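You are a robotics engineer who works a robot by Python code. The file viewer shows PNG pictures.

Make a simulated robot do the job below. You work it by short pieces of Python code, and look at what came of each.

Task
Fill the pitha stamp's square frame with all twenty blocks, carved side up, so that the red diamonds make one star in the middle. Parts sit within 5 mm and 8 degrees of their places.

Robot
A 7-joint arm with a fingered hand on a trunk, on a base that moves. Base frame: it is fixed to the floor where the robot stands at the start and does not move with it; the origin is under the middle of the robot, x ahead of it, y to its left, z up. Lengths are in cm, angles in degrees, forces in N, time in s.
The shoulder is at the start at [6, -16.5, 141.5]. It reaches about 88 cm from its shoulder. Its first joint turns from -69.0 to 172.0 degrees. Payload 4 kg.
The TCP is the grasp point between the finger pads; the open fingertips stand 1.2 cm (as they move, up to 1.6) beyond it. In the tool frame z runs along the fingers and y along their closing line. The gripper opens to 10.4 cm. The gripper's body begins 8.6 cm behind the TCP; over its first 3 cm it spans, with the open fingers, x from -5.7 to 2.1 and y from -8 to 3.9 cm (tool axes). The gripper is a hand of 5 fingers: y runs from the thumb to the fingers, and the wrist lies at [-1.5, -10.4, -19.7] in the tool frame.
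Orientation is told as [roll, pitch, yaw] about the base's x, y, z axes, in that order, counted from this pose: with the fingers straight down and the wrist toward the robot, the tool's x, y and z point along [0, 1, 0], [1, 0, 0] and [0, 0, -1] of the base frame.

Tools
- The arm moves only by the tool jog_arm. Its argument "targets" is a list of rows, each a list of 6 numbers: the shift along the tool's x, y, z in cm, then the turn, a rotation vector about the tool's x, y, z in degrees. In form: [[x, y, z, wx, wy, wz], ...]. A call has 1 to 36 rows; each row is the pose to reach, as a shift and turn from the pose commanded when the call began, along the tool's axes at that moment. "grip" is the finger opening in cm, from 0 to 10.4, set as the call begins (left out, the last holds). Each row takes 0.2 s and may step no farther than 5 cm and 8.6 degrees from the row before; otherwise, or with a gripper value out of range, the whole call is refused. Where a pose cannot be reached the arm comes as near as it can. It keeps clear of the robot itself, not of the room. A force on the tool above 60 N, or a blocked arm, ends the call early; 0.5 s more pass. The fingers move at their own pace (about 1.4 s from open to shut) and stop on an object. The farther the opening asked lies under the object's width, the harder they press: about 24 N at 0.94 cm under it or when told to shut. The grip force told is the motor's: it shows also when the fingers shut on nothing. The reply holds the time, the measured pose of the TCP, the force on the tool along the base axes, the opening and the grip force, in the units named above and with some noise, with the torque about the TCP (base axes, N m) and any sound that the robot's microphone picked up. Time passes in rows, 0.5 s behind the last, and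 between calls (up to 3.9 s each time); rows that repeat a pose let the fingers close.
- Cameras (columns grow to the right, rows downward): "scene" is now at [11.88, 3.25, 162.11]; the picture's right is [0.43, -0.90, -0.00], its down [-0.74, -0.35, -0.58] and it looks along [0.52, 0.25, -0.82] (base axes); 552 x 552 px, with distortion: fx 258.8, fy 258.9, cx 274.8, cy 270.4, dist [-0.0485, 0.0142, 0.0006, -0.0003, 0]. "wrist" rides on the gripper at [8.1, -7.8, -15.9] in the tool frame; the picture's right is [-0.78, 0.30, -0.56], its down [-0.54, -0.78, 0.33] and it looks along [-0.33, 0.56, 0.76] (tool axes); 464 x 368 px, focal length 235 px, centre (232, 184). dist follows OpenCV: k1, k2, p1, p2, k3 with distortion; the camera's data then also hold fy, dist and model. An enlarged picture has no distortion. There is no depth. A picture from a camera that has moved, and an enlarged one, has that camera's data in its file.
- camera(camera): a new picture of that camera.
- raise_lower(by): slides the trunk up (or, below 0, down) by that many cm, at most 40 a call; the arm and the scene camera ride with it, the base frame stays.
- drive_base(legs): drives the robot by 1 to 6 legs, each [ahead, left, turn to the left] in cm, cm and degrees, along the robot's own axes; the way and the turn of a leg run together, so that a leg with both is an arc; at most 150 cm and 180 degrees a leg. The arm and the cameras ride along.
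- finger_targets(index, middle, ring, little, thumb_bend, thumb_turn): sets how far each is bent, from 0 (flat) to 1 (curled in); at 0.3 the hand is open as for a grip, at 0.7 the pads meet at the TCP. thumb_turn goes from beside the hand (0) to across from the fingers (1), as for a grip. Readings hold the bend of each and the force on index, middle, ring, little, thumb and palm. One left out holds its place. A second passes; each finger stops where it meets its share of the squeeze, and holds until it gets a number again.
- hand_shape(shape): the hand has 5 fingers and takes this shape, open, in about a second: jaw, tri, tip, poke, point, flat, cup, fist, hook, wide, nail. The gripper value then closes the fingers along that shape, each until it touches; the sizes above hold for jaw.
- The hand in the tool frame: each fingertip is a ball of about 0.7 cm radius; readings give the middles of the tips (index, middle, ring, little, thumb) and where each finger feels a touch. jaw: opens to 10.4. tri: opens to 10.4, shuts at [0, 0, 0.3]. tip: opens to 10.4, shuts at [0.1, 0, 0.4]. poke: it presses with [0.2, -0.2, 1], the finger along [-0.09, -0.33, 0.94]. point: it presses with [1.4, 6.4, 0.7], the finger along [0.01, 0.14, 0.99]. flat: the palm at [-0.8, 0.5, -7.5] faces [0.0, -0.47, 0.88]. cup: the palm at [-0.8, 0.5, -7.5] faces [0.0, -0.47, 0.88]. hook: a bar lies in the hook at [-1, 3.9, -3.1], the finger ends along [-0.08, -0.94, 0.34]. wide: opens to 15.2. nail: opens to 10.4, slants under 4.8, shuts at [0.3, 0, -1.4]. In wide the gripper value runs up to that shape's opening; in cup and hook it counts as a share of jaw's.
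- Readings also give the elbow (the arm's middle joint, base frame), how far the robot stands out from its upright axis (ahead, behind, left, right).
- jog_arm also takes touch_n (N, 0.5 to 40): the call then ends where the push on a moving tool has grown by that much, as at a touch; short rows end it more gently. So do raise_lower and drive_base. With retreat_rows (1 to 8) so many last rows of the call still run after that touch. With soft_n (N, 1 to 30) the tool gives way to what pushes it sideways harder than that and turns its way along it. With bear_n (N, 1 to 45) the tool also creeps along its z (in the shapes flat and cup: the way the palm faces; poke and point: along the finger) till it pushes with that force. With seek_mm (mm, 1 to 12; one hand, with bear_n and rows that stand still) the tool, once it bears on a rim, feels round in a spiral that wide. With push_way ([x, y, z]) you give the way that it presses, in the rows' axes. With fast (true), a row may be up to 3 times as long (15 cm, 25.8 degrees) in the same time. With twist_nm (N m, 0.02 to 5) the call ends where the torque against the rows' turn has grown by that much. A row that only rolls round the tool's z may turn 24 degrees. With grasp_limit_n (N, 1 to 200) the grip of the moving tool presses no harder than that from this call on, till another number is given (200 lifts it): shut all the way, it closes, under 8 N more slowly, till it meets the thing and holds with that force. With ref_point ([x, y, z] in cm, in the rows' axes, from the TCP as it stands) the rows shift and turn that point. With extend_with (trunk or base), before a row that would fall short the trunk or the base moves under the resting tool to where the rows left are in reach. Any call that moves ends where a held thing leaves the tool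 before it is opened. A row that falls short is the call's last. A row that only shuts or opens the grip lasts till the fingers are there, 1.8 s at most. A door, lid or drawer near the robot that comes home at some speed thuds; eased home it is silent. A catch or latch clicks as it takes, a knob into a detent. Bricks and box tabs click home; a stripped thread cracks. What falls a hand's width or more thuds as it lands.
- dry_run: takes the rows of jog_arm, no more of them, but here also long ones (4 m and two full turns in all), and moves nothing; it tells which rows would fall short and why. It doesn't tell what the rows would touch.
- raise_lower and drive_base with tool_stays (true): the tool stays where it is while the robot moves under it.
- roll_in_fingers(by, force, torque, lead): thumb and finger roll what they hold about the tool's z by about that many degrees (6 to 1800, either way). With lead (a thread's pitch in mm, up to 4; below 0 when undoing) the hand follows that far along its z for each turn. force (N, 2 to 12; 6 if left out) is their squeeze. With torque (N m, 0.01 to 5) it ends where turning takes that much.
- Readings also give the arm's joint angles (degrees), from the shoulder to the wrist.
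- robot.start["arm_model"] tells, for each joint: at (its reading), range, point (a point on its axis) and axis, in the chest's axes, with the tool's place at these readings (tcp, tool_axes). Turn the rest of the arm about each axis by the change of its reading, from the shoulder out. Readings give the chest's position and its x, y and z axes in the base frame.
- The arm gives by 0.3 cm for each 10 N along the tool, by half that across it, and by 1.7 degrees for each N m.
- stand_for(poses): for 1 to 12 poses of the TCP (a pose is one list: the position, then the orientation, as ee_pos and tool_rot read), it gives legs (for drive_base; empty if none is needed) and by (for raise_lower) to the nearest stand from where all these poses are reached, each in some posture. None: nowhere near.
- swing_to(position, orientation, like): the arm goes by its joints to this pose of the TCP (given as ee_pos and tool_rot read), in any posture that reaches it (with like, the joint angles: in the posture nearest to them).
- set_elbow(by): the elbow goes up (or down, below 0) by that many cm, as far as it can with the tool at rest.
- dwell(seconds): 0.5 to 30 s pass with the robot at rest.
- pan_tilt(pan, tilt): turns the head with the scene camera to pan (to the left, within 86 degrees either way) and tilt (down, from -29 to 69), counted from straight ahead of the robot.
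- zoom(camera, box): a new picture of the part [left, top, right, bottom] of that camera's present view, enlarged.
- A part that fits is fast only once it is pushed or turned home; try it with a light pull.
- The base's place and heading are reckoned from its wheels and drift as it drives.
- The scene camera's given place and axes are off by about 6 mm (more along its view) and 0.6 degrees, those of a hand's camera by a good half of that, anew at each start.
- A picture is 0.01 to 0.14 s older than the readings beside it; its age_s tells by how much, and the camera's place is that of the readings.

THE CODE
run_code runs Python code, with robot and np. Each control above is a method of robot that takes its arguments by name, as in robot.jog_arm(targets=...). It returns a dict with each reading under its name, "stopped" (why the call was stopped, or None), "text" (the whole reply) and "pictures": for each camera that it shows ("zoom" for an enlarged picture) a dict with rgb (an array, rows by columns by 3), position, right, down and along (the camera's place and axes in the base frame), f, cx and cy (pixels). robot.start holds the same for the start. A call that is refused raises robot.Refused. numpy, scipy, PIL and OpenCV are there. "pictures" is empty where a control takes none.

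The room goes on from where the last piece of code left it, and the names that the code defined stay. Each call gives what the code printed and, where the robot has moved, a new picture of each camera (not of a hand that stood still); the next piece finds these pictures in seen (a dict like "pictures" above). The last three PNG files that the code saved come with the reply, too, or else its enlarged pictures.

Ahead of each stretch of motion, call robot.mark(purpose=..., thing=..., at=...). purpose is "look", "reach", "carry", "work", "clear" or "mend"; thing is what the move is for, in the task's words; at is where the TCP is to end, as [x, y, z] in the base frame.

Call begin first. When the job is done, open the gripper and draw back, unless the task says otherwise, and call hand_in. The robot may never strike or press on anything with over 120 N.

Request:
begin()

```text
The code runs in /workdir/runs/start0.
time: 0.0
ee_pos: [21.6, 22.43, 100.18]
tool_rot: [0.0, 0.0, 0.0]
contact_force: [-0.1, 0.1, 0.7]
ft_torque: [-0.01, -0.02, 0.0]
finger_gap: 10.37
grip_force: 0.1
shape: jaw
bend: [0.3, 0.3, 0.3, 0.3, 0.3, 0.97]
finger forces: [0.0, 0.0, 0.0, 0.0, 0.1, 0.0]
fingertips: [[0.56, 5.79, 0.34], [-1.07, 5.94, 0.34], [-2.78, 5.95, -0.06], [-4.26, 5.72, -1.84], [0.02, -5.95, 0.19]]
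joint angles: [-6.8, -11.5, -76.6, 104.5, -45.7, -99.1, 62.1]
elbow: [2.59, -7.82, 108.85]
trunk travel left (down, up): [-91.0, 0.0]
robot x, y, heading: [0.39, 0.19, -0.1]
stands out: [29.3, 24.0, 26.0, 24.0]
chest position: [0.05, 0.11, 141.5]
chest axes: [[1.0, 0.0, -0.0002], [0.0, 1.0, 0.0], [0.0002, 0.0, 1.0]]
head pan, tilt: [25.4, 54.8]
at 0 s; pictures: scene, wrist
```

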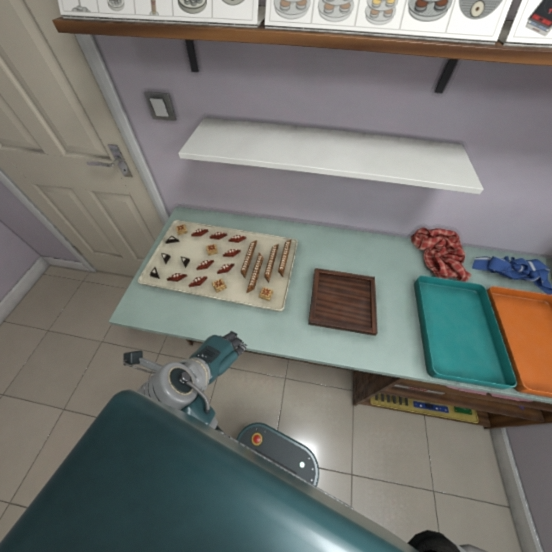

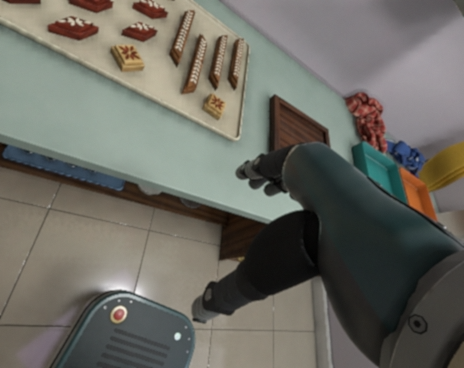

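```python
import numpy as np, cv2, pickle
from PIL import Image
print(robot.start.keys())
print({k:(v if k!='rgb' else v.shape) for k,v in robot.start['pictures']['scene'].items()})
print({k:(v if k!='rgb' else v.shape) for k,v in robot.start['pictures']['wrist'].items()})
print(robot.start['arm_model'])
z1=robot.zoom(camera='scene',box=[130,180,310,360])
z2=robot.zoom(camera='scene',box=[295,250,395,350])
print(z1['text'])
print({k:(v if k!='rgb' else v.shape) for k,v in z1['pictures']['zoom'].items()})
```

```text
dict_keys(['stopped', 'text', 'time', 'ee_pos', 'tool_rot', 'contact_force', 'ft_torque', 'finger_gap', 'grip_force', 'shape', 'bend', 'finger forces', 'fingertips', 'joint angles', 'elbow', 'trunk travel left (down, up)', 'robot x, y, heading', 'stands out', 'chest position', 'chest axes', 'head pan, tilt', 'pictures', 'arm_model'])
{'position': array([ 11.88,   3.25, 162.11]), 'right': array([ 4.282e-01, -9.037e-01, -1.000e-04]), 'down': array([-0.7386, -0.3499, -0.5762]), 'along': array([ 0.5207,  0.2468, -0.8173]), 'f': 258.8, 'cx': 274.8, 'cy': 270.4, 'fy': 258.9, 'dist': array([-0.0485,  0.0142,  0.0006, -0.0003,  0.    ]), 'model': 'radial', 'age_s': 0.04, 'rgb': (552, 552, 3)}
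{'position': array([ 13.86,  30.64, 116.01]), 'right': array([ 0.2951, -0.7766,  0.5566]), 'down': array([-0.778 , -0.5335, -0.3317]), 'along': array([ 0.5546, -0.3352, -0.7617]), 'f': 235.4, 'cx': 232.0, 'cy': 184.0, 'age_s': 0.054, 'rgb': (368, 464, 3)}
{'at': [-6.79, -11.54, -76.59, 104.53, -45.7, -99.11, 62.06], 'range': [[-66.0, 170.0], [-23.0, 147.0], [-147.0, 147.0], [2.0, 144.0], [-164.0, 164.0], [-115.0, 115.0], [-172.0, 172.0]], 'point': [[5.97, -9.51, -0.01], [5.97, -16.51, -0.01], [4.79, -14.47, -9.93], [2.54, -7.8, -32.76], [5.25, 2.0, -30.42], [11.22, 20.99, -21.61], [14.53, 20.98, -26.0]], 'axis': [[0.0, -1.0, 0.0], [-0.993, 0.0, 0.118], [-0.1156, 0.2, -0.973], [0.9605, -0.2272, -0.1608], [0.2741, 0.8725, 0.4046], [0.7055, -0.4683, 0.532], [0.602, -0.0002, -0.7985]], 'slides': [False, False, False, False, False, False, False], 'tcp': [21.67, 22.48, -41.33], 'tool_axes': [[-0.0001, 1.0, -0.0004], [1.0, 0.0001, 0.0002], [0.0002, -0.0004, -1.0]]}
3.01 times; it has an f, cx and cy of its own
{'position': array([ 11.88,   3.25, 162.11]), 'right': array([ 4.282e-01, -9.037e-01, -1.000e-04]), 'down': array([-0.7386, -0.3499, -0.5762]), 'along': array([ 0.5207,  0.2468, -0.8173]), 'f': 779.3, 'cx': 444.6, 'cy': 277.4, 'age_s': 0.04, 'rgb': (552, 552, 3)}
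at 0 s; pictures: 002_zoom.png, 003_zoom.png
```

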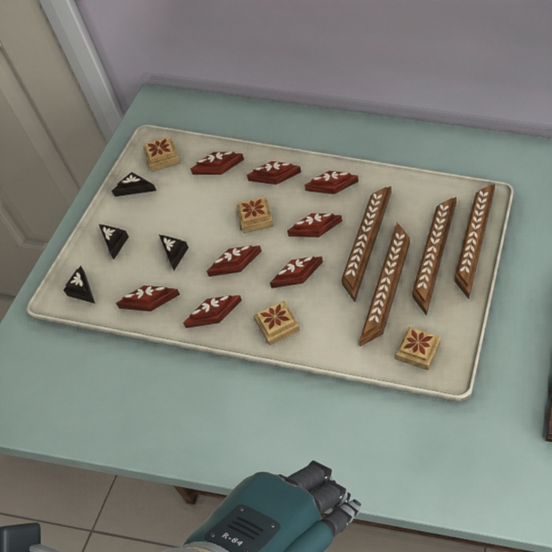

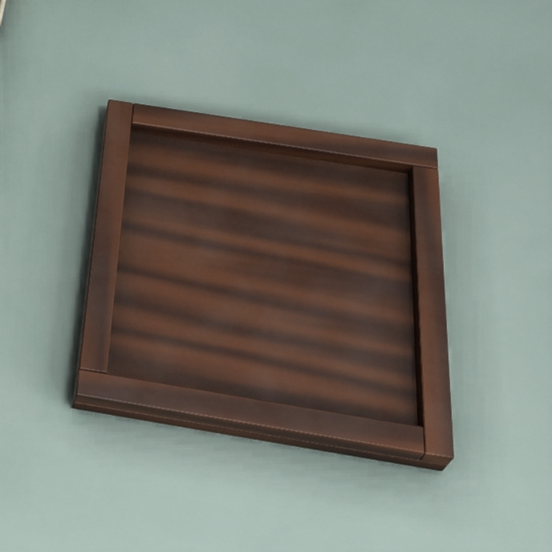

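```python
Z={}
Z['a']=robot.zoom(camera='scene',box=[138,212,228,302])['pictures']['zoom']
Z['b']=robot.zoom(camera='scene',box=[210,220,300,310])['pictures']['zoom']
Z['f']=robot.zoom(camera='scene',box=[298,257,388,347])['pictures']['zoom']
for k in Z: print({kk:(v if kk!='rgb' else v.shape) for kk,v in Z[k].items()})
```

```text
{'position': array([ 11.88,   3.25, 162.11]), 'right': array([ 4.282e-01, -9.037e-01, -1.000e-04]), 'down': array([-0.7386, -0.3499, -0.5762]), 'along': array([ 0.5207,  0.2468, -0.8173]), 'f': 1554.2, 'cx': 833.4, 'cy': 357.9, 'age_s': 0.04, 'rgb': (552, 552, 3)}
{'position': array([ 11.88,   3.25, 162.11]), 'right': array([ 4.282e-01, -9.037e-01, -1.000e-04]), 'down': array([-0.7386, -0.3499, -0.5762]), 'along': array([ 0.5207,  0.2468, -0.8173]), 'f': 1580.8, 'cx': 397.7, 'cy': 309.3, 'age_s': 0.04, 'rgb': (552, 552, 3)}
{'position': array([ 11.88,   3.25, 162.11]), 'right': array([ 4.282e-01, -9.037e-01, -1.000e-04]), 'down': array([-0.7386, -0.3499, -0.5762]), 'along': array([ 0.5207,  0.2468, -0.8173]), 'f': 1561.5, 'cx': -139.9, 'cy': 82.8, 'age_s': 0.04, 'rgb': (552, 552, 3)}
at 0 s; pictures: 004_zoom.png, 005_zoom.png, 006_zoom.png
```

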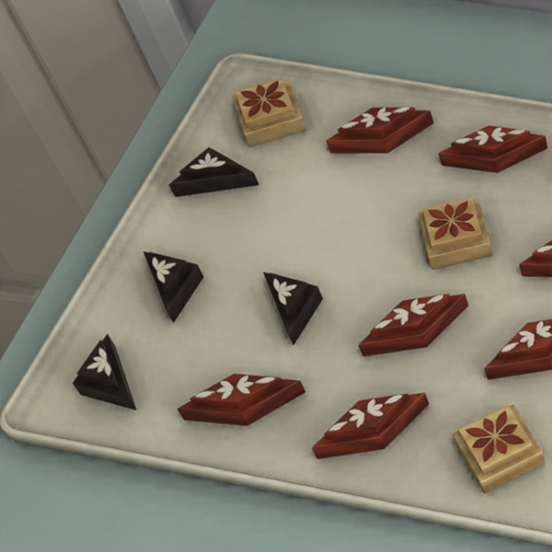

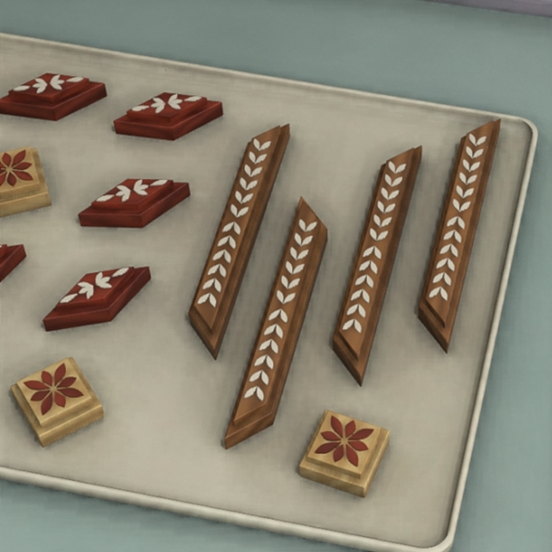

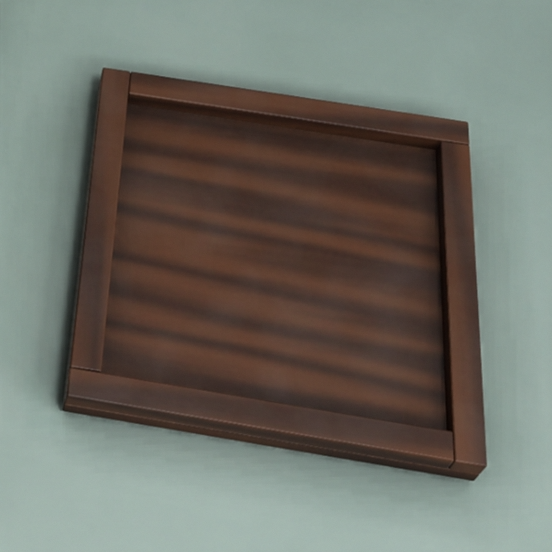

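```python
Z['w1']=robot.zoom(camera='wrist',box=[150,0,270,150])['pictures']['zoom']
Z['w2']=robot.zoom(camera='wrist',box=[40,0,170,100])['pictures']['zoom']
Z['w3']=robot.zoom(camera='wrist',box=[255,80,345,170])['pictures']['zoom']
for k in ['w1','w2','w3']: print({kk:(v if kk!='rgb' else v.shape) for kk,v in Z[k].items()})
```

```text
{'position': array([ 13.86,  30.64, 116.01]), 'right': array([ 0.2951, -0.7766,  0.5566]), 'down': array([-0.778 , -0.5335, -0.3317]), 'along': array([ 0.5546, -0.3352, -0.7617]), 'f': 577.4, 'cx': 286.0, 'cy': 451.4, 'age_s': 0.054, 'rgb': (368, 464, 3)}
{'position': array([ 13.86,  30.64, 116.01]), 'right': array([ 0.2951, -0.7766,  0.5566]), 'down': array([-0.778 , -0.5335, -0.3317]), 'along': array([ 0.5546, -0.3352, -0.7617]), 'f': 840.1, 'cx': 685.3, 'cy': 656.7, 'age_s': 0.054, 'rgb': (368, 464, 3)}
{'position': array([ 13.86,  30.64, 116.01]), 'right': array([ 0.2951, -0.7766,  0.5566]), 'down': array([-0.778 , -0.5335, -0.3317]), 'along': array([ 0.5546, -0.3352, -0.7617]), 'f': 962.4, 'cx': -46.0, 'cy': 425.2, 'age_s': 0.054, 'rgb': (368, 464, 3)}
at 0 s; pictures: 007_zoom.png, 008_zoom.png, 009_zoom.png
```

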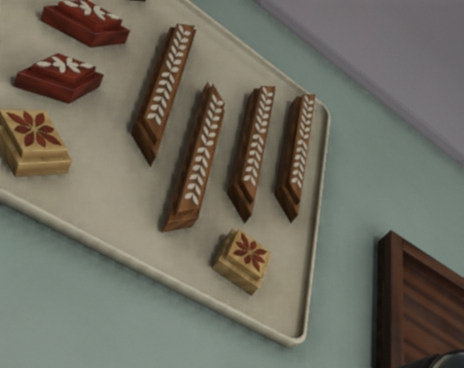

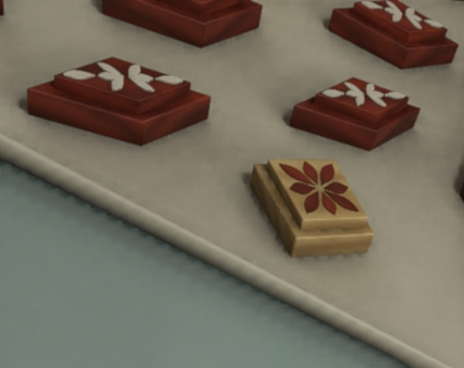

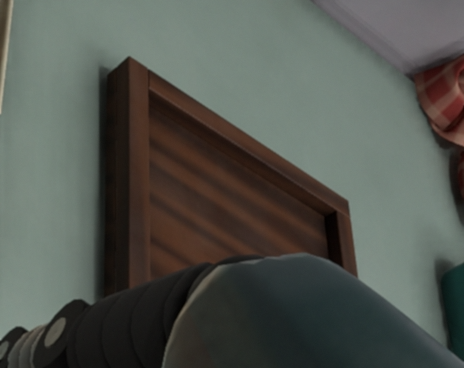

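```python
def ray(c,u,v):
    if c.get('dist') is not None and 'dist' in c:
        K=np.array([[c['f'],0,c['cx']],[0,c.get('fy',c['f']),c['cy']],[0,0,1]])
        p=cv2.undistortPoints(np.array([[[u,v]]],float),K,np.array(c['dist']))[0,0]
    else:
        p=[(u-c['cx'])/c['f'],(v-c['cy'])/c['f']]
    d=np.array(c['right'])*p[0]+np.array(c['down'])*p[1]+np.array(c['along'])
    return np.array(c['position'],float),d/np.linalg.norm(d)
def onz(c,u,v,z):
    o,d=ray(c,u,v); return o+d*(z-o[2])/d[2]
def proj(c,P):
    P=np.atleast_2d(P)-np.array(c['position'])
    x=P@c['right'];y=P@c['down'];z=P@c['along']
    x=x/z;y=y/z
    if 'dist' in c:
        k1,k2,p1,p2,k3=c['dist'];r2=x*x+y*y;s=1+k1*r2+k2*r2*r2+k3*r2**3
        x,y=x*s+2*p1*x*y+p2*(r2+2*x*x),y*s+p1*(r2+2*y*y)+2*p2*x*y
    return np.c_[x*c['f']+c['cx'],y*c.get('fy',c['f'])+c['cy']]
def tri(*obs):
    A=np.zeros((3,3));b=np.zeros(3);rs=[]
    for c,u,v in obs:
        o,d=ray(c,u,v);M=np.eye(3)-np.outer(d,d);A+=M;b+=M@o;rs.append((o,M))
    P=np.linalg.solve(A,b)
    return P,[round(float(np.linalg.norm(M@(P-o))),2) for o,M in rs]
np.set_printoptions(precision=2,suppress=True,linewidth=160)
print(tri((Z['b'],53,389),(Z['w2'],319,187)))
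print(tri((Z['b'],343,441),(Z['w1'],249,253)))
print(tri((Z['f'],104,68),(Z['w3'],129,57)))
print(tri((Z['f'],468,122),(Z['w3'],348,201)))
print(tri((Z['b'],216,359),(Z['w1'],151,165)))
print(tri((Z['b'],361,386),(Z['w1'],245,222)))
print(tri((Z['b'],446,352),(Z['w1'],291,222)))
```

```text
(array([48.04, 42.69, 83.57]), [0.1, 0.1])
(array([52.23, 25.82, 83.42]), [0.08, 0.08])
(array([69.74, 13.85, 83.1 ]), [0.01, 0.01])
(array([75.5 , -7.51, 83.09]), [0.09, 0.09])
(array([55.01, 35.91, 81.7 ]), [0.04, 0.04])
(array([57.1 , 27.14, 81.65]), [0.01, 0.01])
(array([61.52, 23.5 , 81.63]), [0.02, 0.02])
at 0 s; pictures: none, as the robot has not moved
```

```python
def rect(c,x0,x1,y0,y1,z,s=20):
    # image: up = +x, left=+y
    xs=np.arange(x1,x0,-1/s);ys=np.arange(y1,y0,-1/s)
    X,Y=np.meshgrid(xs,ys,indexing='ij')
    uv=proj(c,np.c_[X.ravel(),Y.ravel(),np.full(X.size,z)]).astype(np.float32)
    return cv2.remap(c['rgb'],uv[:,0].reshape(X.shape),uv[:,1].reshape(X.shape),cv2.INTER_CUBIC)
def grid(im,x0,x1,y0,y1,s,step=5):
    im=im.copy()
    for x in np.arange(np.ceil(x0/step)*step,x1,step):
        r=int((x1-x)*s);cv2.line(im,(0,r),(12,r),(0,0,255),1);cv2.putText(im,'%g'%x,(14,r+4),0,0.45,(0,0,255),1)
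    for y in np.arange(np.ceil(y0/step)*step,y1,step):
        r=int((y1-y)*s);cv2.line(im,(r,0),(r,12),(0,0,255),1);cv2.putText(im,'%g'%y,(r-8,26),0,0.45,(0,0,255),1)
    return im
def save(im,name): Image.fromarray(im).save(name)
A=rect(Z['a'],35,78,15,82,83.4,16);B=rect(Z['b'],35,78,15,82,83.4,16)
M=np.where(B.sum(2,keepdims=True)>0,B,A)
save(grid(M,35,78,15,82,16),'r1.png')
save(grid(rect(Z['f'],44,80,-18,18,83.1,24),44,80,-18,18,24),'r2.png')
```

```text
at 0 s; pictures: r1.png, r2.png
```

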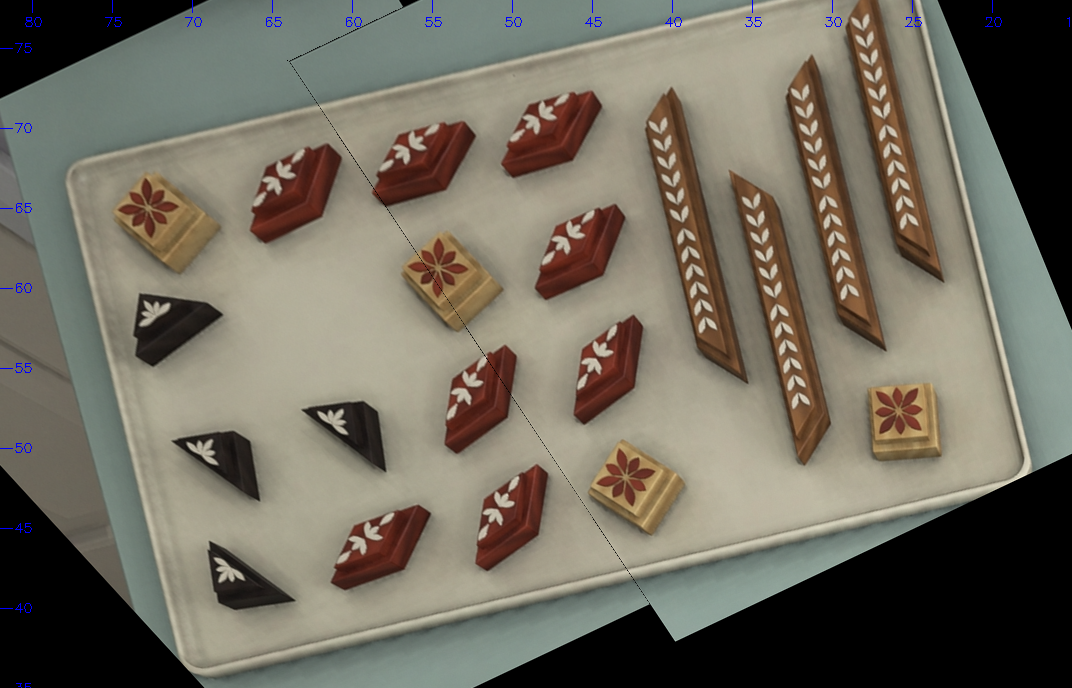

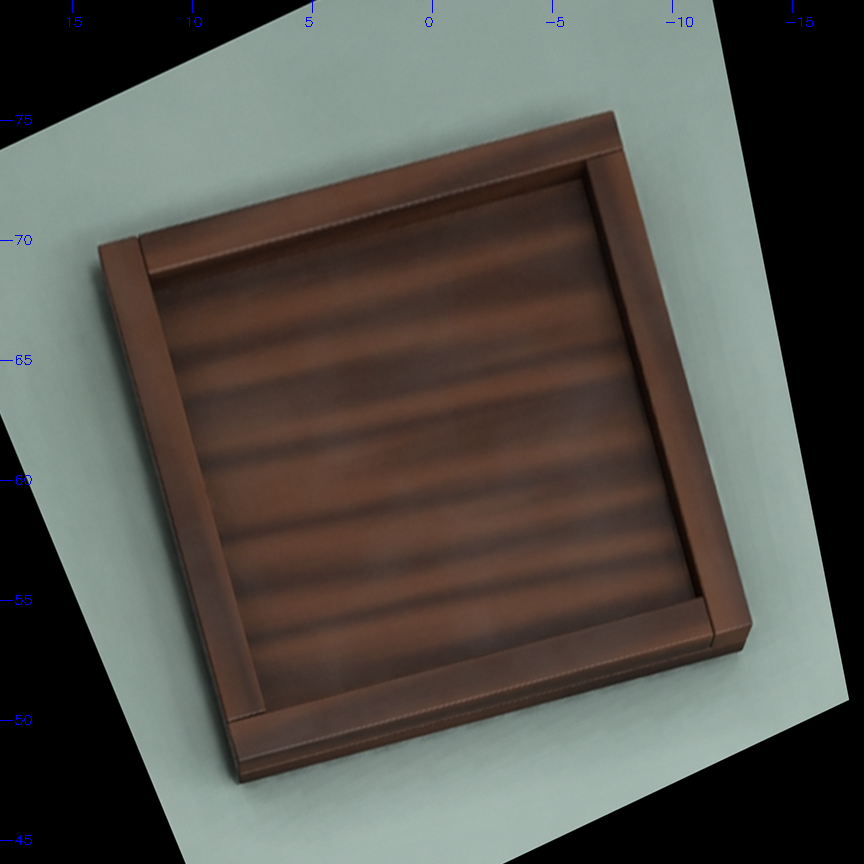

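```python
S0=robot.start['pictures']['scene'];W0=robot.start['pictures']['wrist']
save(grid(rect(S0,0,110,-70,110,81.3,6),0,110,-70,110,6,10),'r1.png')
save(grid(rect(S0,-20,120,-70,150,0,5),-20,120,-70,150,5,10),'r2.png')
save(cv2.resize(S0['rgb'],None,fx=2,fy=2,interpolation=cv2.INTER_CUBIC),'r3.png')
for uv in [(110,322),(355,371),(515,394),(175,207),(400,236)]: print(onz(S0,*uv,81.3))
```

```text
[19.93 69.18 81.3 ]
[ 40.13 -10.21  81.3 ]
[ 53.5  -55.24  81.3 ]
[76.16 85.32 81.3 ]
[102.53 -12.99  81.3 ]
at 0 s; pictures: r1.png, r2.png, r3.png
```

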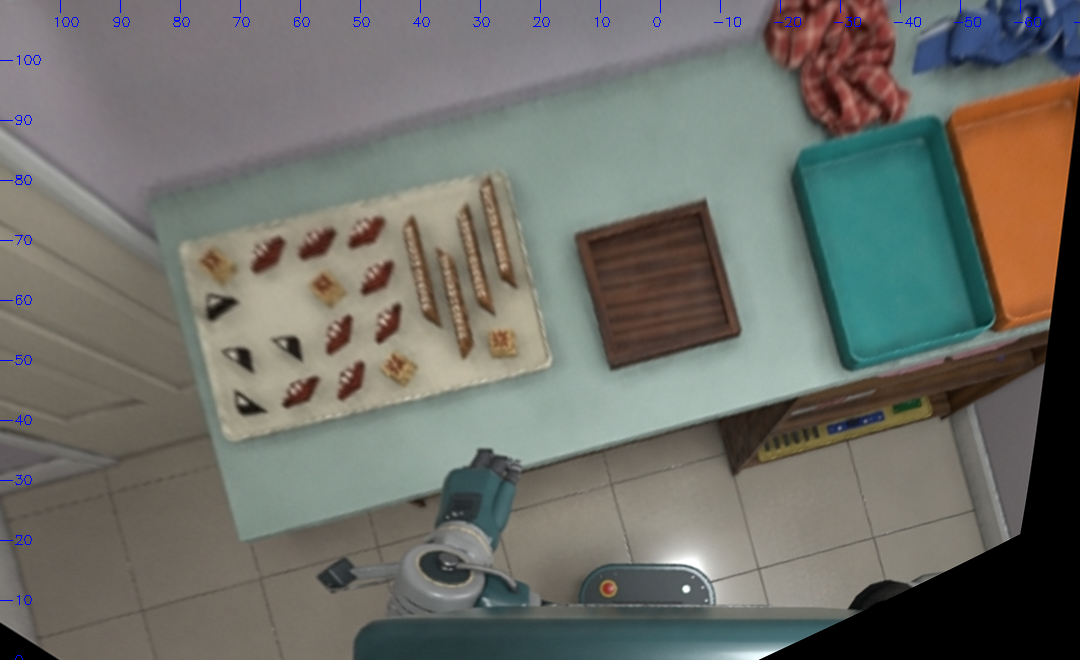

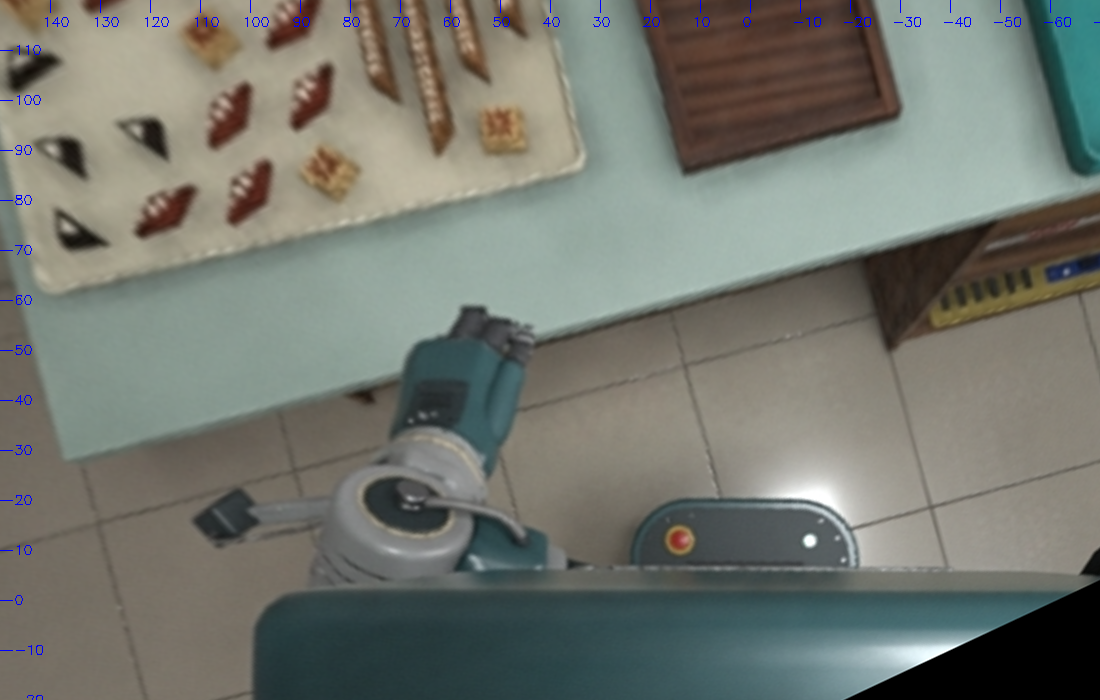

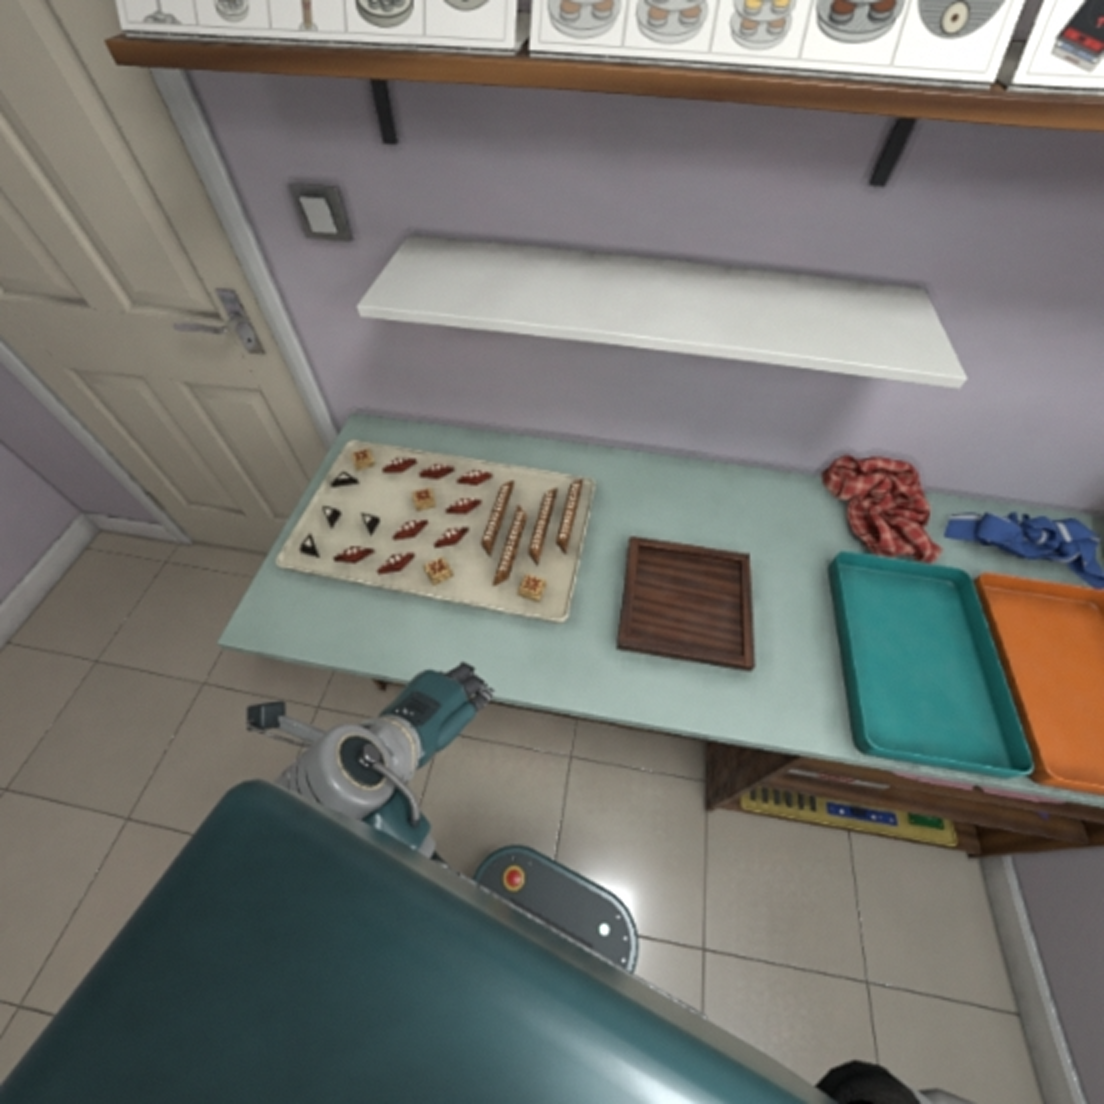

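```python
from scipy.spatial.transform import Rotation as Rot
from scipy.optimize import least_squares
th=np.radians(14.3);nT=np.array([np.cos(th),np.sin(th),0]);tT=np.array([-np.sin(th),np.cos(th),0])
def onwall(c,u,v,d):
    o,r=ray(c,u,v);return o+r*(d-o@nT)/(r@nT)
for uv in [(205,118),(462,144)]:
    P=onwall(S0,*uv,97);print(P,P@nT,P@tT)
zs=P[2]
for uv in [(179,152),(483,189)]:
    P=onz(S0,*uv,zs);print(P,P@nT,P@tT)
AM=robot.start['arm_model']
q0=np.array(AM['at']);AP=np.array(AM['point']);AX=np.array(AM['axis']);AX/=np.linalg.norm(AX,axis=1)[:,None]
QR=np.array(AM['range']);T0=np.array(AM['tcp']);R0=np.array(AM['tool_axes']).T
def fk(q,full=False):
    R=np.eye(3);t=np.zeros(3);pts=[];axs=[]
    for i in range(7):
        pts.append(R@AP[i]+t);axs.append(R@AX[i])
        Ri=Rot.from_rotvec(AX[i]*np.radians(q[i]-q0[i])).as_matrix()
        t=t+R@(AP[i]-Ri@AP[i]);R=R@Ri
    if full: return R@T0+t,R@R0,np.array(pts),np.array(axs)
    return R@T0+t,R@R0
print(fk(np.zeros(7),True))
RB=np.array([[0,1,0],[1,0,0],[0,0,-1.]]).T
def rpy2R(r): return Rot.from_euler('xyz',r,degrees=True).as_matrix()@RB
def R2rpy(R): return Rot.from_matrix(R@RB.T).as_euler('xyz',degrees=True)
print(robot.stand_for(poses=[[65,73,84,0,0,30],[42,68,84,0,0,30],[70,-7,84,0,0,0],[52,-10,84,0,0,0],[70,28,84,0,0,90]])['text'])
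```

```text
[ 83.96  63.31 121.97] 97.0 40.60561727167478
[104.15 -15.89 122.04] 97.0 -41.12099359173457
[ 63.16  57.9  122.04] 75.50164048241555 40.5047964724183
[ 82.83 -21.52 122.04] 74.94808871401534 -41.313473449254815
(array([  2.46, -15.01, -88.06]), array([[-0. ,  0.8, -0.6],
       [ 1. , -0. , -0. ],
       [-0. , -0.6, -0.8]]), array([[  5.97,  -9.51,  -0.01],
       [  5.97, -16.51,  -0.01],
       [  5.97, -16.51, -10.21],
       [  7.98, -16.51, -34.01],
       [  5.98, -16.51, -44.25],
       [  5.98, -16.51, -66.02],
       [  5.98, -16.52, -71.52]]), array([[ 0., -1.,  0.],
       [-1.,  0., -0.],
       [ 0., -0., -1.],
       [ 0., -1.,  0.],
       [ 0., -0., -1.],
       [-0., -1.,  0.],
       [ 0., -0., -1.]]))
legs: [[22.5, 37.5, 0.0], [0.0, 0.0, 15.0]]
by: -20.0
at 0 s; pictures: scene, wrist
```

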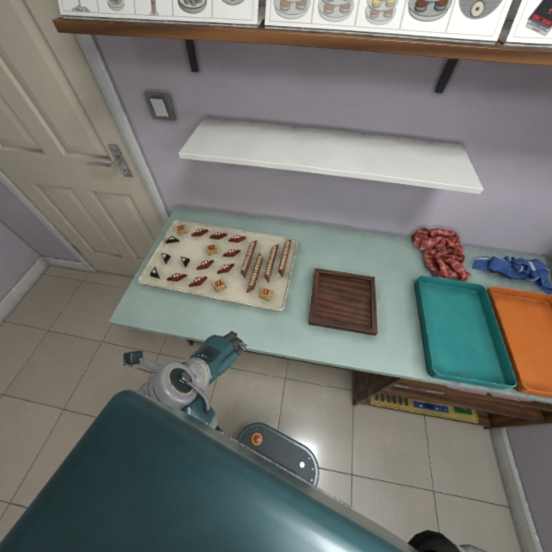

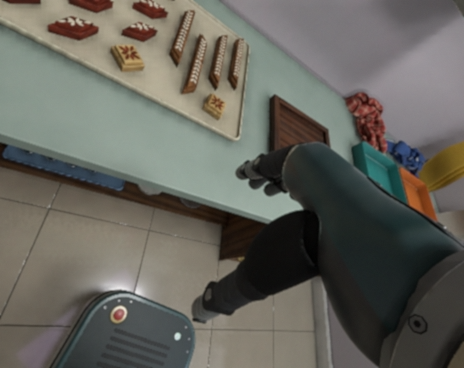

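```python
Z['w4']=robot.zoom(camera='wrist',box=[85,25,162,86])['pictures']['zoom']
Z['w5']=robot.zoom(camera='wrist',box=[35,0,112,61])['pictures']['zoom']
Z['w6']=robot.zoom(camera='wrist',box=[170,60,247,121])['pictures']['zoom']
for k in ['w4','w5','w6']: save(cv2.resize(Z[k]['rgb'],None,fx=2,fy=2,interpolation=cv2.INTER_CUBIC),k+'.png')
```

```text
at 0 s; pictures: w4.png, w5.png, w6.png
```

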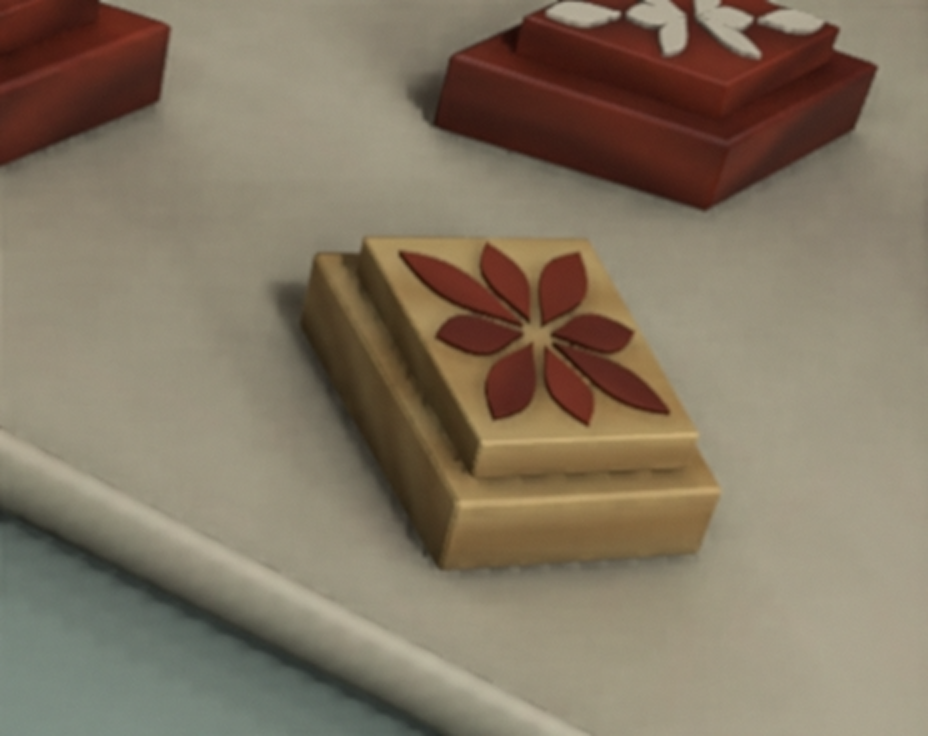

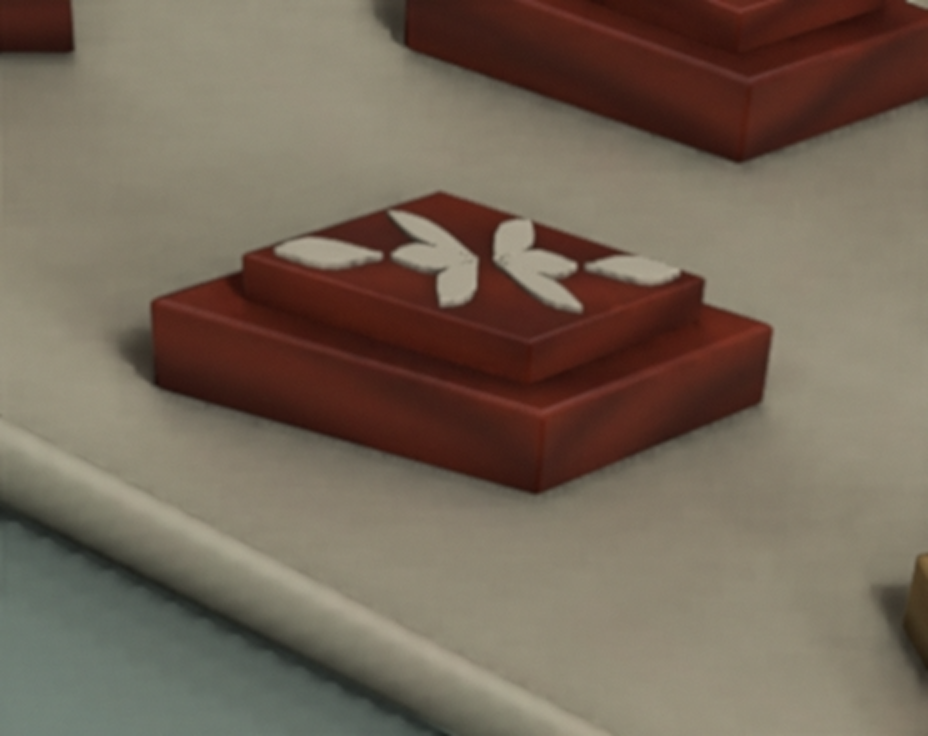

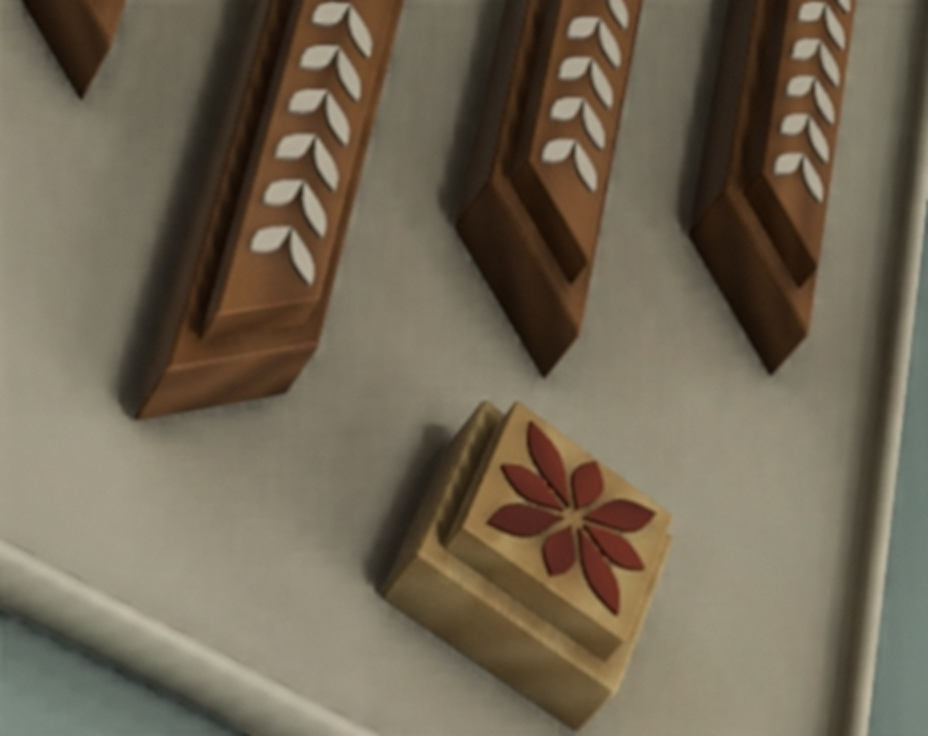

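```python
from scipy.ndimage import map_coordinates
s2=np.sqrt(2)
def inset(P,d):
    n=len(P);out=[]
    E=np.roll(P,-1,0)-P;E/=np.linalg.norm(E,axis=1)[:,None];N=np.c_[-E[:,1],E[:,0]]
    for i in range(n):
        A=np.array([N[i-1],N[i]]);b=np.array([N[i-1]@P[i]+d,N[i]@P[i]+d]);out.append(np.linalg.solve(A,b))
    return np.array(out)
G=dict(a=4.1,w=2.35,g=0.07,d=0.35,h1=1.2,h2=1.8)
def nominal(kind,G):
    a=G['a'];w=G['w']
    if kind=='D':
        L=a*np.cos(np.pi/8);W=a*np.sin(np.pi/8);return np.array([[L,0],[0,W],[-L,0],[0,-W]])
    if kind=='S': return a/2*np.array([[1,1],[-1,1],[-1,-1],[1,-1.]])
    if kind=='T': # origin at centroid, apex along +x
        h=a/s2;return np.array([[2*h/3,0],[-h/3,h],[-h/3,-h]])
    if kind=='B': # +x points to the short (inner) side, y along strip
        L=a*(2+s2)/2;return np.array([[w/2,-L],[w/2,L],[-w/2,L+w],[-w/2,-L-w]])
def prisms(kind,G):
    B=inset(nominal(kind,G),G['g']);return [(B,0,G['h1']),(inset(B,G['d']),G['h1'],G['h2'])]
def poseM(p):
    # p: x,y,z,yaw[,rx,ry]
    R=Rot.from_euler('z',p[3],degrees=True).as_matrix()
    if len(p)>4: R=Rot.from_rotvec(np.radians([p[4],p[5],0])).as_matrix()@R
    return R,np.array(p[:3],float)
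def edges_of(prs):
    E=[]
    for P,z0,z1 in prs:
        n=len(P)
        for i in range(n):
            a,b=P[i],P[(i+1)%n]
            E.append((np.r_[a,z1],np.r_[b,z1]));E.append((np.r_[a,z0],np.r_[b,z0]));E.append((np.r_[a,z0],np.r_[a,z1]))
    return np.array(E)
def hidden(pts,o,prs,eps=0.01):
    # pts,o in local frame; True if the segment pts->o passes through a prism
    hid=np.zeros(len(pts),bool);D=o-pts
    for P,z0,z1 in prs:
        E=np.roll(P,-1,0)-P;E/=np.linalg.norm(E,axis=1)[:,None];N=np.c_[E[:,1],-E[:,0],np.zeros(len(P))]
        b=(N[:,:2]*P).sum(1);N=np.r_[N,[[0,0,1],[0,0,-1]]];b=np.r_[b,z1,-z0]-eps
        num=b[None]-pts@N.T;den=D@N.T
        with np.errstate(divide='ignore',invalid='ignore'): t=num/den
        t0=np.where(den<0,t,-np.inf).max(1);t1=np.where(den>0,t,np.inf).min(1)
        hid|=(np.maximum(t0,0)<np.minimum(t1,1))
    return hid
def prep(c,sig=1.0):
    if '_f' not in c: c['_f']=cv2.GaussianBlur(np.sqrt(c['rgb'].astype(np.float32)+4)*16,(0,0),sig)
    return c['_f']
def samples(E,c,R,t,prs,occ=(),step=4,mask=None):
    ids=[];ss=[]
    for i,(a,b) in enumerate(E):
        uv=proj(c,np.array([a,b])@R.T+t);L=np.linalg.norm(uv[1]-uv[0])
        n=int(min(L,1500)/step)
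        if n<2: continue
        s=(np.arange(n)+0.5)/n;s=s[(s*L>2.5)&((1-s)*L>2.5)]
        ids+= [i]*len(s);ss+=list(s)
    ids=np.array(ids,int);ss=np.array(ss)
    if len(ids)==0: return ids,ss
    p=E[ids,0]*(1-ss[:,None])+E[ids,1]*ss[:,None]
    ok=~hidden(p,R.T@(c['position']-t),prs)
    pw=p@R.T+t
    for prs2,R2,t2 in occ:
        ok&=~hidden((pw-t2)@R2,R2.T@(c['position']-t2),prs2,eps=-0.02)
    uv=proj(c,pw);H,W=c['rgb'].shape[:2]
    ok&=(uv[:,0]>4)&(uv[:,0]<W-5)&(uv[:,1]>4)&(uv[:,1]<H-5)&((pw-c['position'])@c['along']>1)
    m=c.get('_mask')
    if m is not None:
        ok&=~m[np.clip(uv[:,1].astype(int),0,H-1),np.clip(uv[:,0].astype(int),0,W-1)]
    return ids[ok],ss[ok]
PIX=0.5 # image index = uv - PIX
def search(c,E,ids,ss,R,t,rng,thr=2.0):
    F=prep(c)
    p=(E[ids,0]*(1-ss[:,None])+E[ids,1]*ss[:,None])@R.T+t
    dv=(E[ids,1]-E[ids,0])@R.T;dv/=np.linalg.norm(dv,axis=1)[:,None]
    uv=proj(c,p);tg=proj(c,p+0.01*dv)-uv;tg/=np.linalg.norm(tg,axis=1)[:,None];nr=np.c_[-tg[:,1],tg[:,0]]
    k=np.arange(-rng-1,rng+1.01,0.5);prof=0
    for j in (-2,-1,0,1,2):
        q=uv[:,None]+nr[:,None]*k[None,:,None]+j*tg[:,None]-PIX
        prof=prof+cv2.remap(F,q[...,0].astype(np.float32),q[...,1].astype(np.float32),cv2.INTER_LINEAR,borderMode=cv2.BORDER_REPLICATE)/5
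    g=np.linalg.norm(prof[:,2:]-prof[:,:-2],axis=2);kk=k[1:-1]
    pk=(g[:,1:-1]>=g[:,:-2])&(g[:,1:-1]>g[:,2:])
    sc=np.where(pk,np.minimum(g[:,1:-1],15)*np.exp(-0.5*(kk[1:-1]/(0.6*rng))**2),0)
    j=sc.argmax(1)+1;r=np.arange(len(j))
    a,b,cc=g[r,j-1],g[r,j],g[r,j+1]
    off=kk[j]+0.5*0.5*(a-cc)/np.minimum(a-2*b+cc,-1e-6)
    ok=(sc.max(1)>0)&(b>thr)
    return uv+nr*off[:,None],nr,np.where(ok,np.minimum(b,12)/12,0)
def fit(x0,build,rngs=(8,6,4,3,2.5),prior=None,step=4,verbose=False):
    # build(x)-> list of (cam,prs,R,t,occ[,E])
    x=np.array(x0,float)
    for rng in rngs:
        M=[]
        for it in build(x):
            c,prs,R,t,occ=it[:5];E=it[5] if len(it)>5 else edges_of(prs)
            ids,ss=samples(E,c,R,t,prs,occ,step)
            if len(ids)==0: M.append(None);continue
            tg,nr,w=search(c,E,ids,ss,R,t,rng);k=w>0
            M.append((ids[k],ss[k],tg[k],nr[k],np.sqrt(w[k])))
        def res(x):
            r=[]
            for it,m in zip(build(x),M):
                if m is None or len(m[0])==0: continue
                c,prs,R,t,occ=it[:5];E=it[5] if len(it)>5 else edges_of(prs)
                ids,ss,tg,nr,w=m
                uv=proj(c,(E[ids,0]*(1-ss[:,None])+E[ids,1]*ss[:,None])@R.T+t)
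                r.append(((uv-tg)*nr).sum(1)*w)
            if prior is not None: r.append(prior(x))
            return np.concatenate(r)
        s=least_squares(res,x,loss='soft_l1' if rng>4 else 'cauchy',f_scale=max(0.6,rng/5),x_scale='jac',max_nfev=12,diff_step=None);x=s.x
    r=s.fun
    return x,dict(n=len(r),med=float(np.median(np.abs(r))),inl=float((np.abs(r)<1).mean()),J=s.jac)
def draw(items,c,k=2,im=None,col=(0,255,255)):
    if im is None: im=cv2.resize(c['rgb'],None,fx=k,fy=k,interpolation=cv2.INTER_CUBIC)
    for it in items:
        _,prs,R,t,occ=it[:5];E=it[5] if len(it)>5 else edges_of(prs)
        ids,ss=samples(E,c,R,t,prs,occ,2.5)
        if len(ids)==0: continue
        uv=proj(c,(E[ids,0]*(1-ss[:,None])+E[ids,1]*ss[:,None])@R.T+t)
        for u,v in (uv-PIX+0.5)*k: 
            if 0<=int(v)<im.shape[0] and 0<=int(u)<im.shape[1]: im[int(v),int(u)]=col
    return im
def r1(u,v): return [78-v/16,82-u/16]
PC={ 'S1':r1(897,412)+[0],'S2':r1(625,477)+[52],'S3':r1(438,268)+[42],'S4':r1(149,209)+[43],
 'D1':r1(540,117)+[-53],'D2':r1(411,148)+[-54],'D3':r1(281,180)+[-42],'D4':r1(568,240)+[-43],'D5':r1(596,359)+[-28],'D6':r1(468,389)+[-29],'D7':r1(500,509)+[-31],'D8':r1(367,538)+[-52],
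 'T1':r1(155,312)+[35],'T2':r1(203,452)+[-38],'T3':r1(335,421)+[-40],'T4':r1(228,571)+[135],
 'B1':r1(682,225)+[103],'B2':r1(777,302)+[-77],'B3':r1(823,193)+[101],'B4':r1(885,120)+[103]}
zT=81.65
PC={k:np.array([v[0],v[1],zT,v[2]]) for k,v in PC.items()}
def item(c,k,p,G_=None,occ=()):
    R,t=poseM(p);return (c,prisms(k[0],G_ or G),R,t,occ)
for n in 'ab': save(draw([item(Z[n],k,p) for k,p in PC.items()],Z[n]),'r%s.png'%n)
```

```text
at 0 s; pictures: ra.png, rb.png
```

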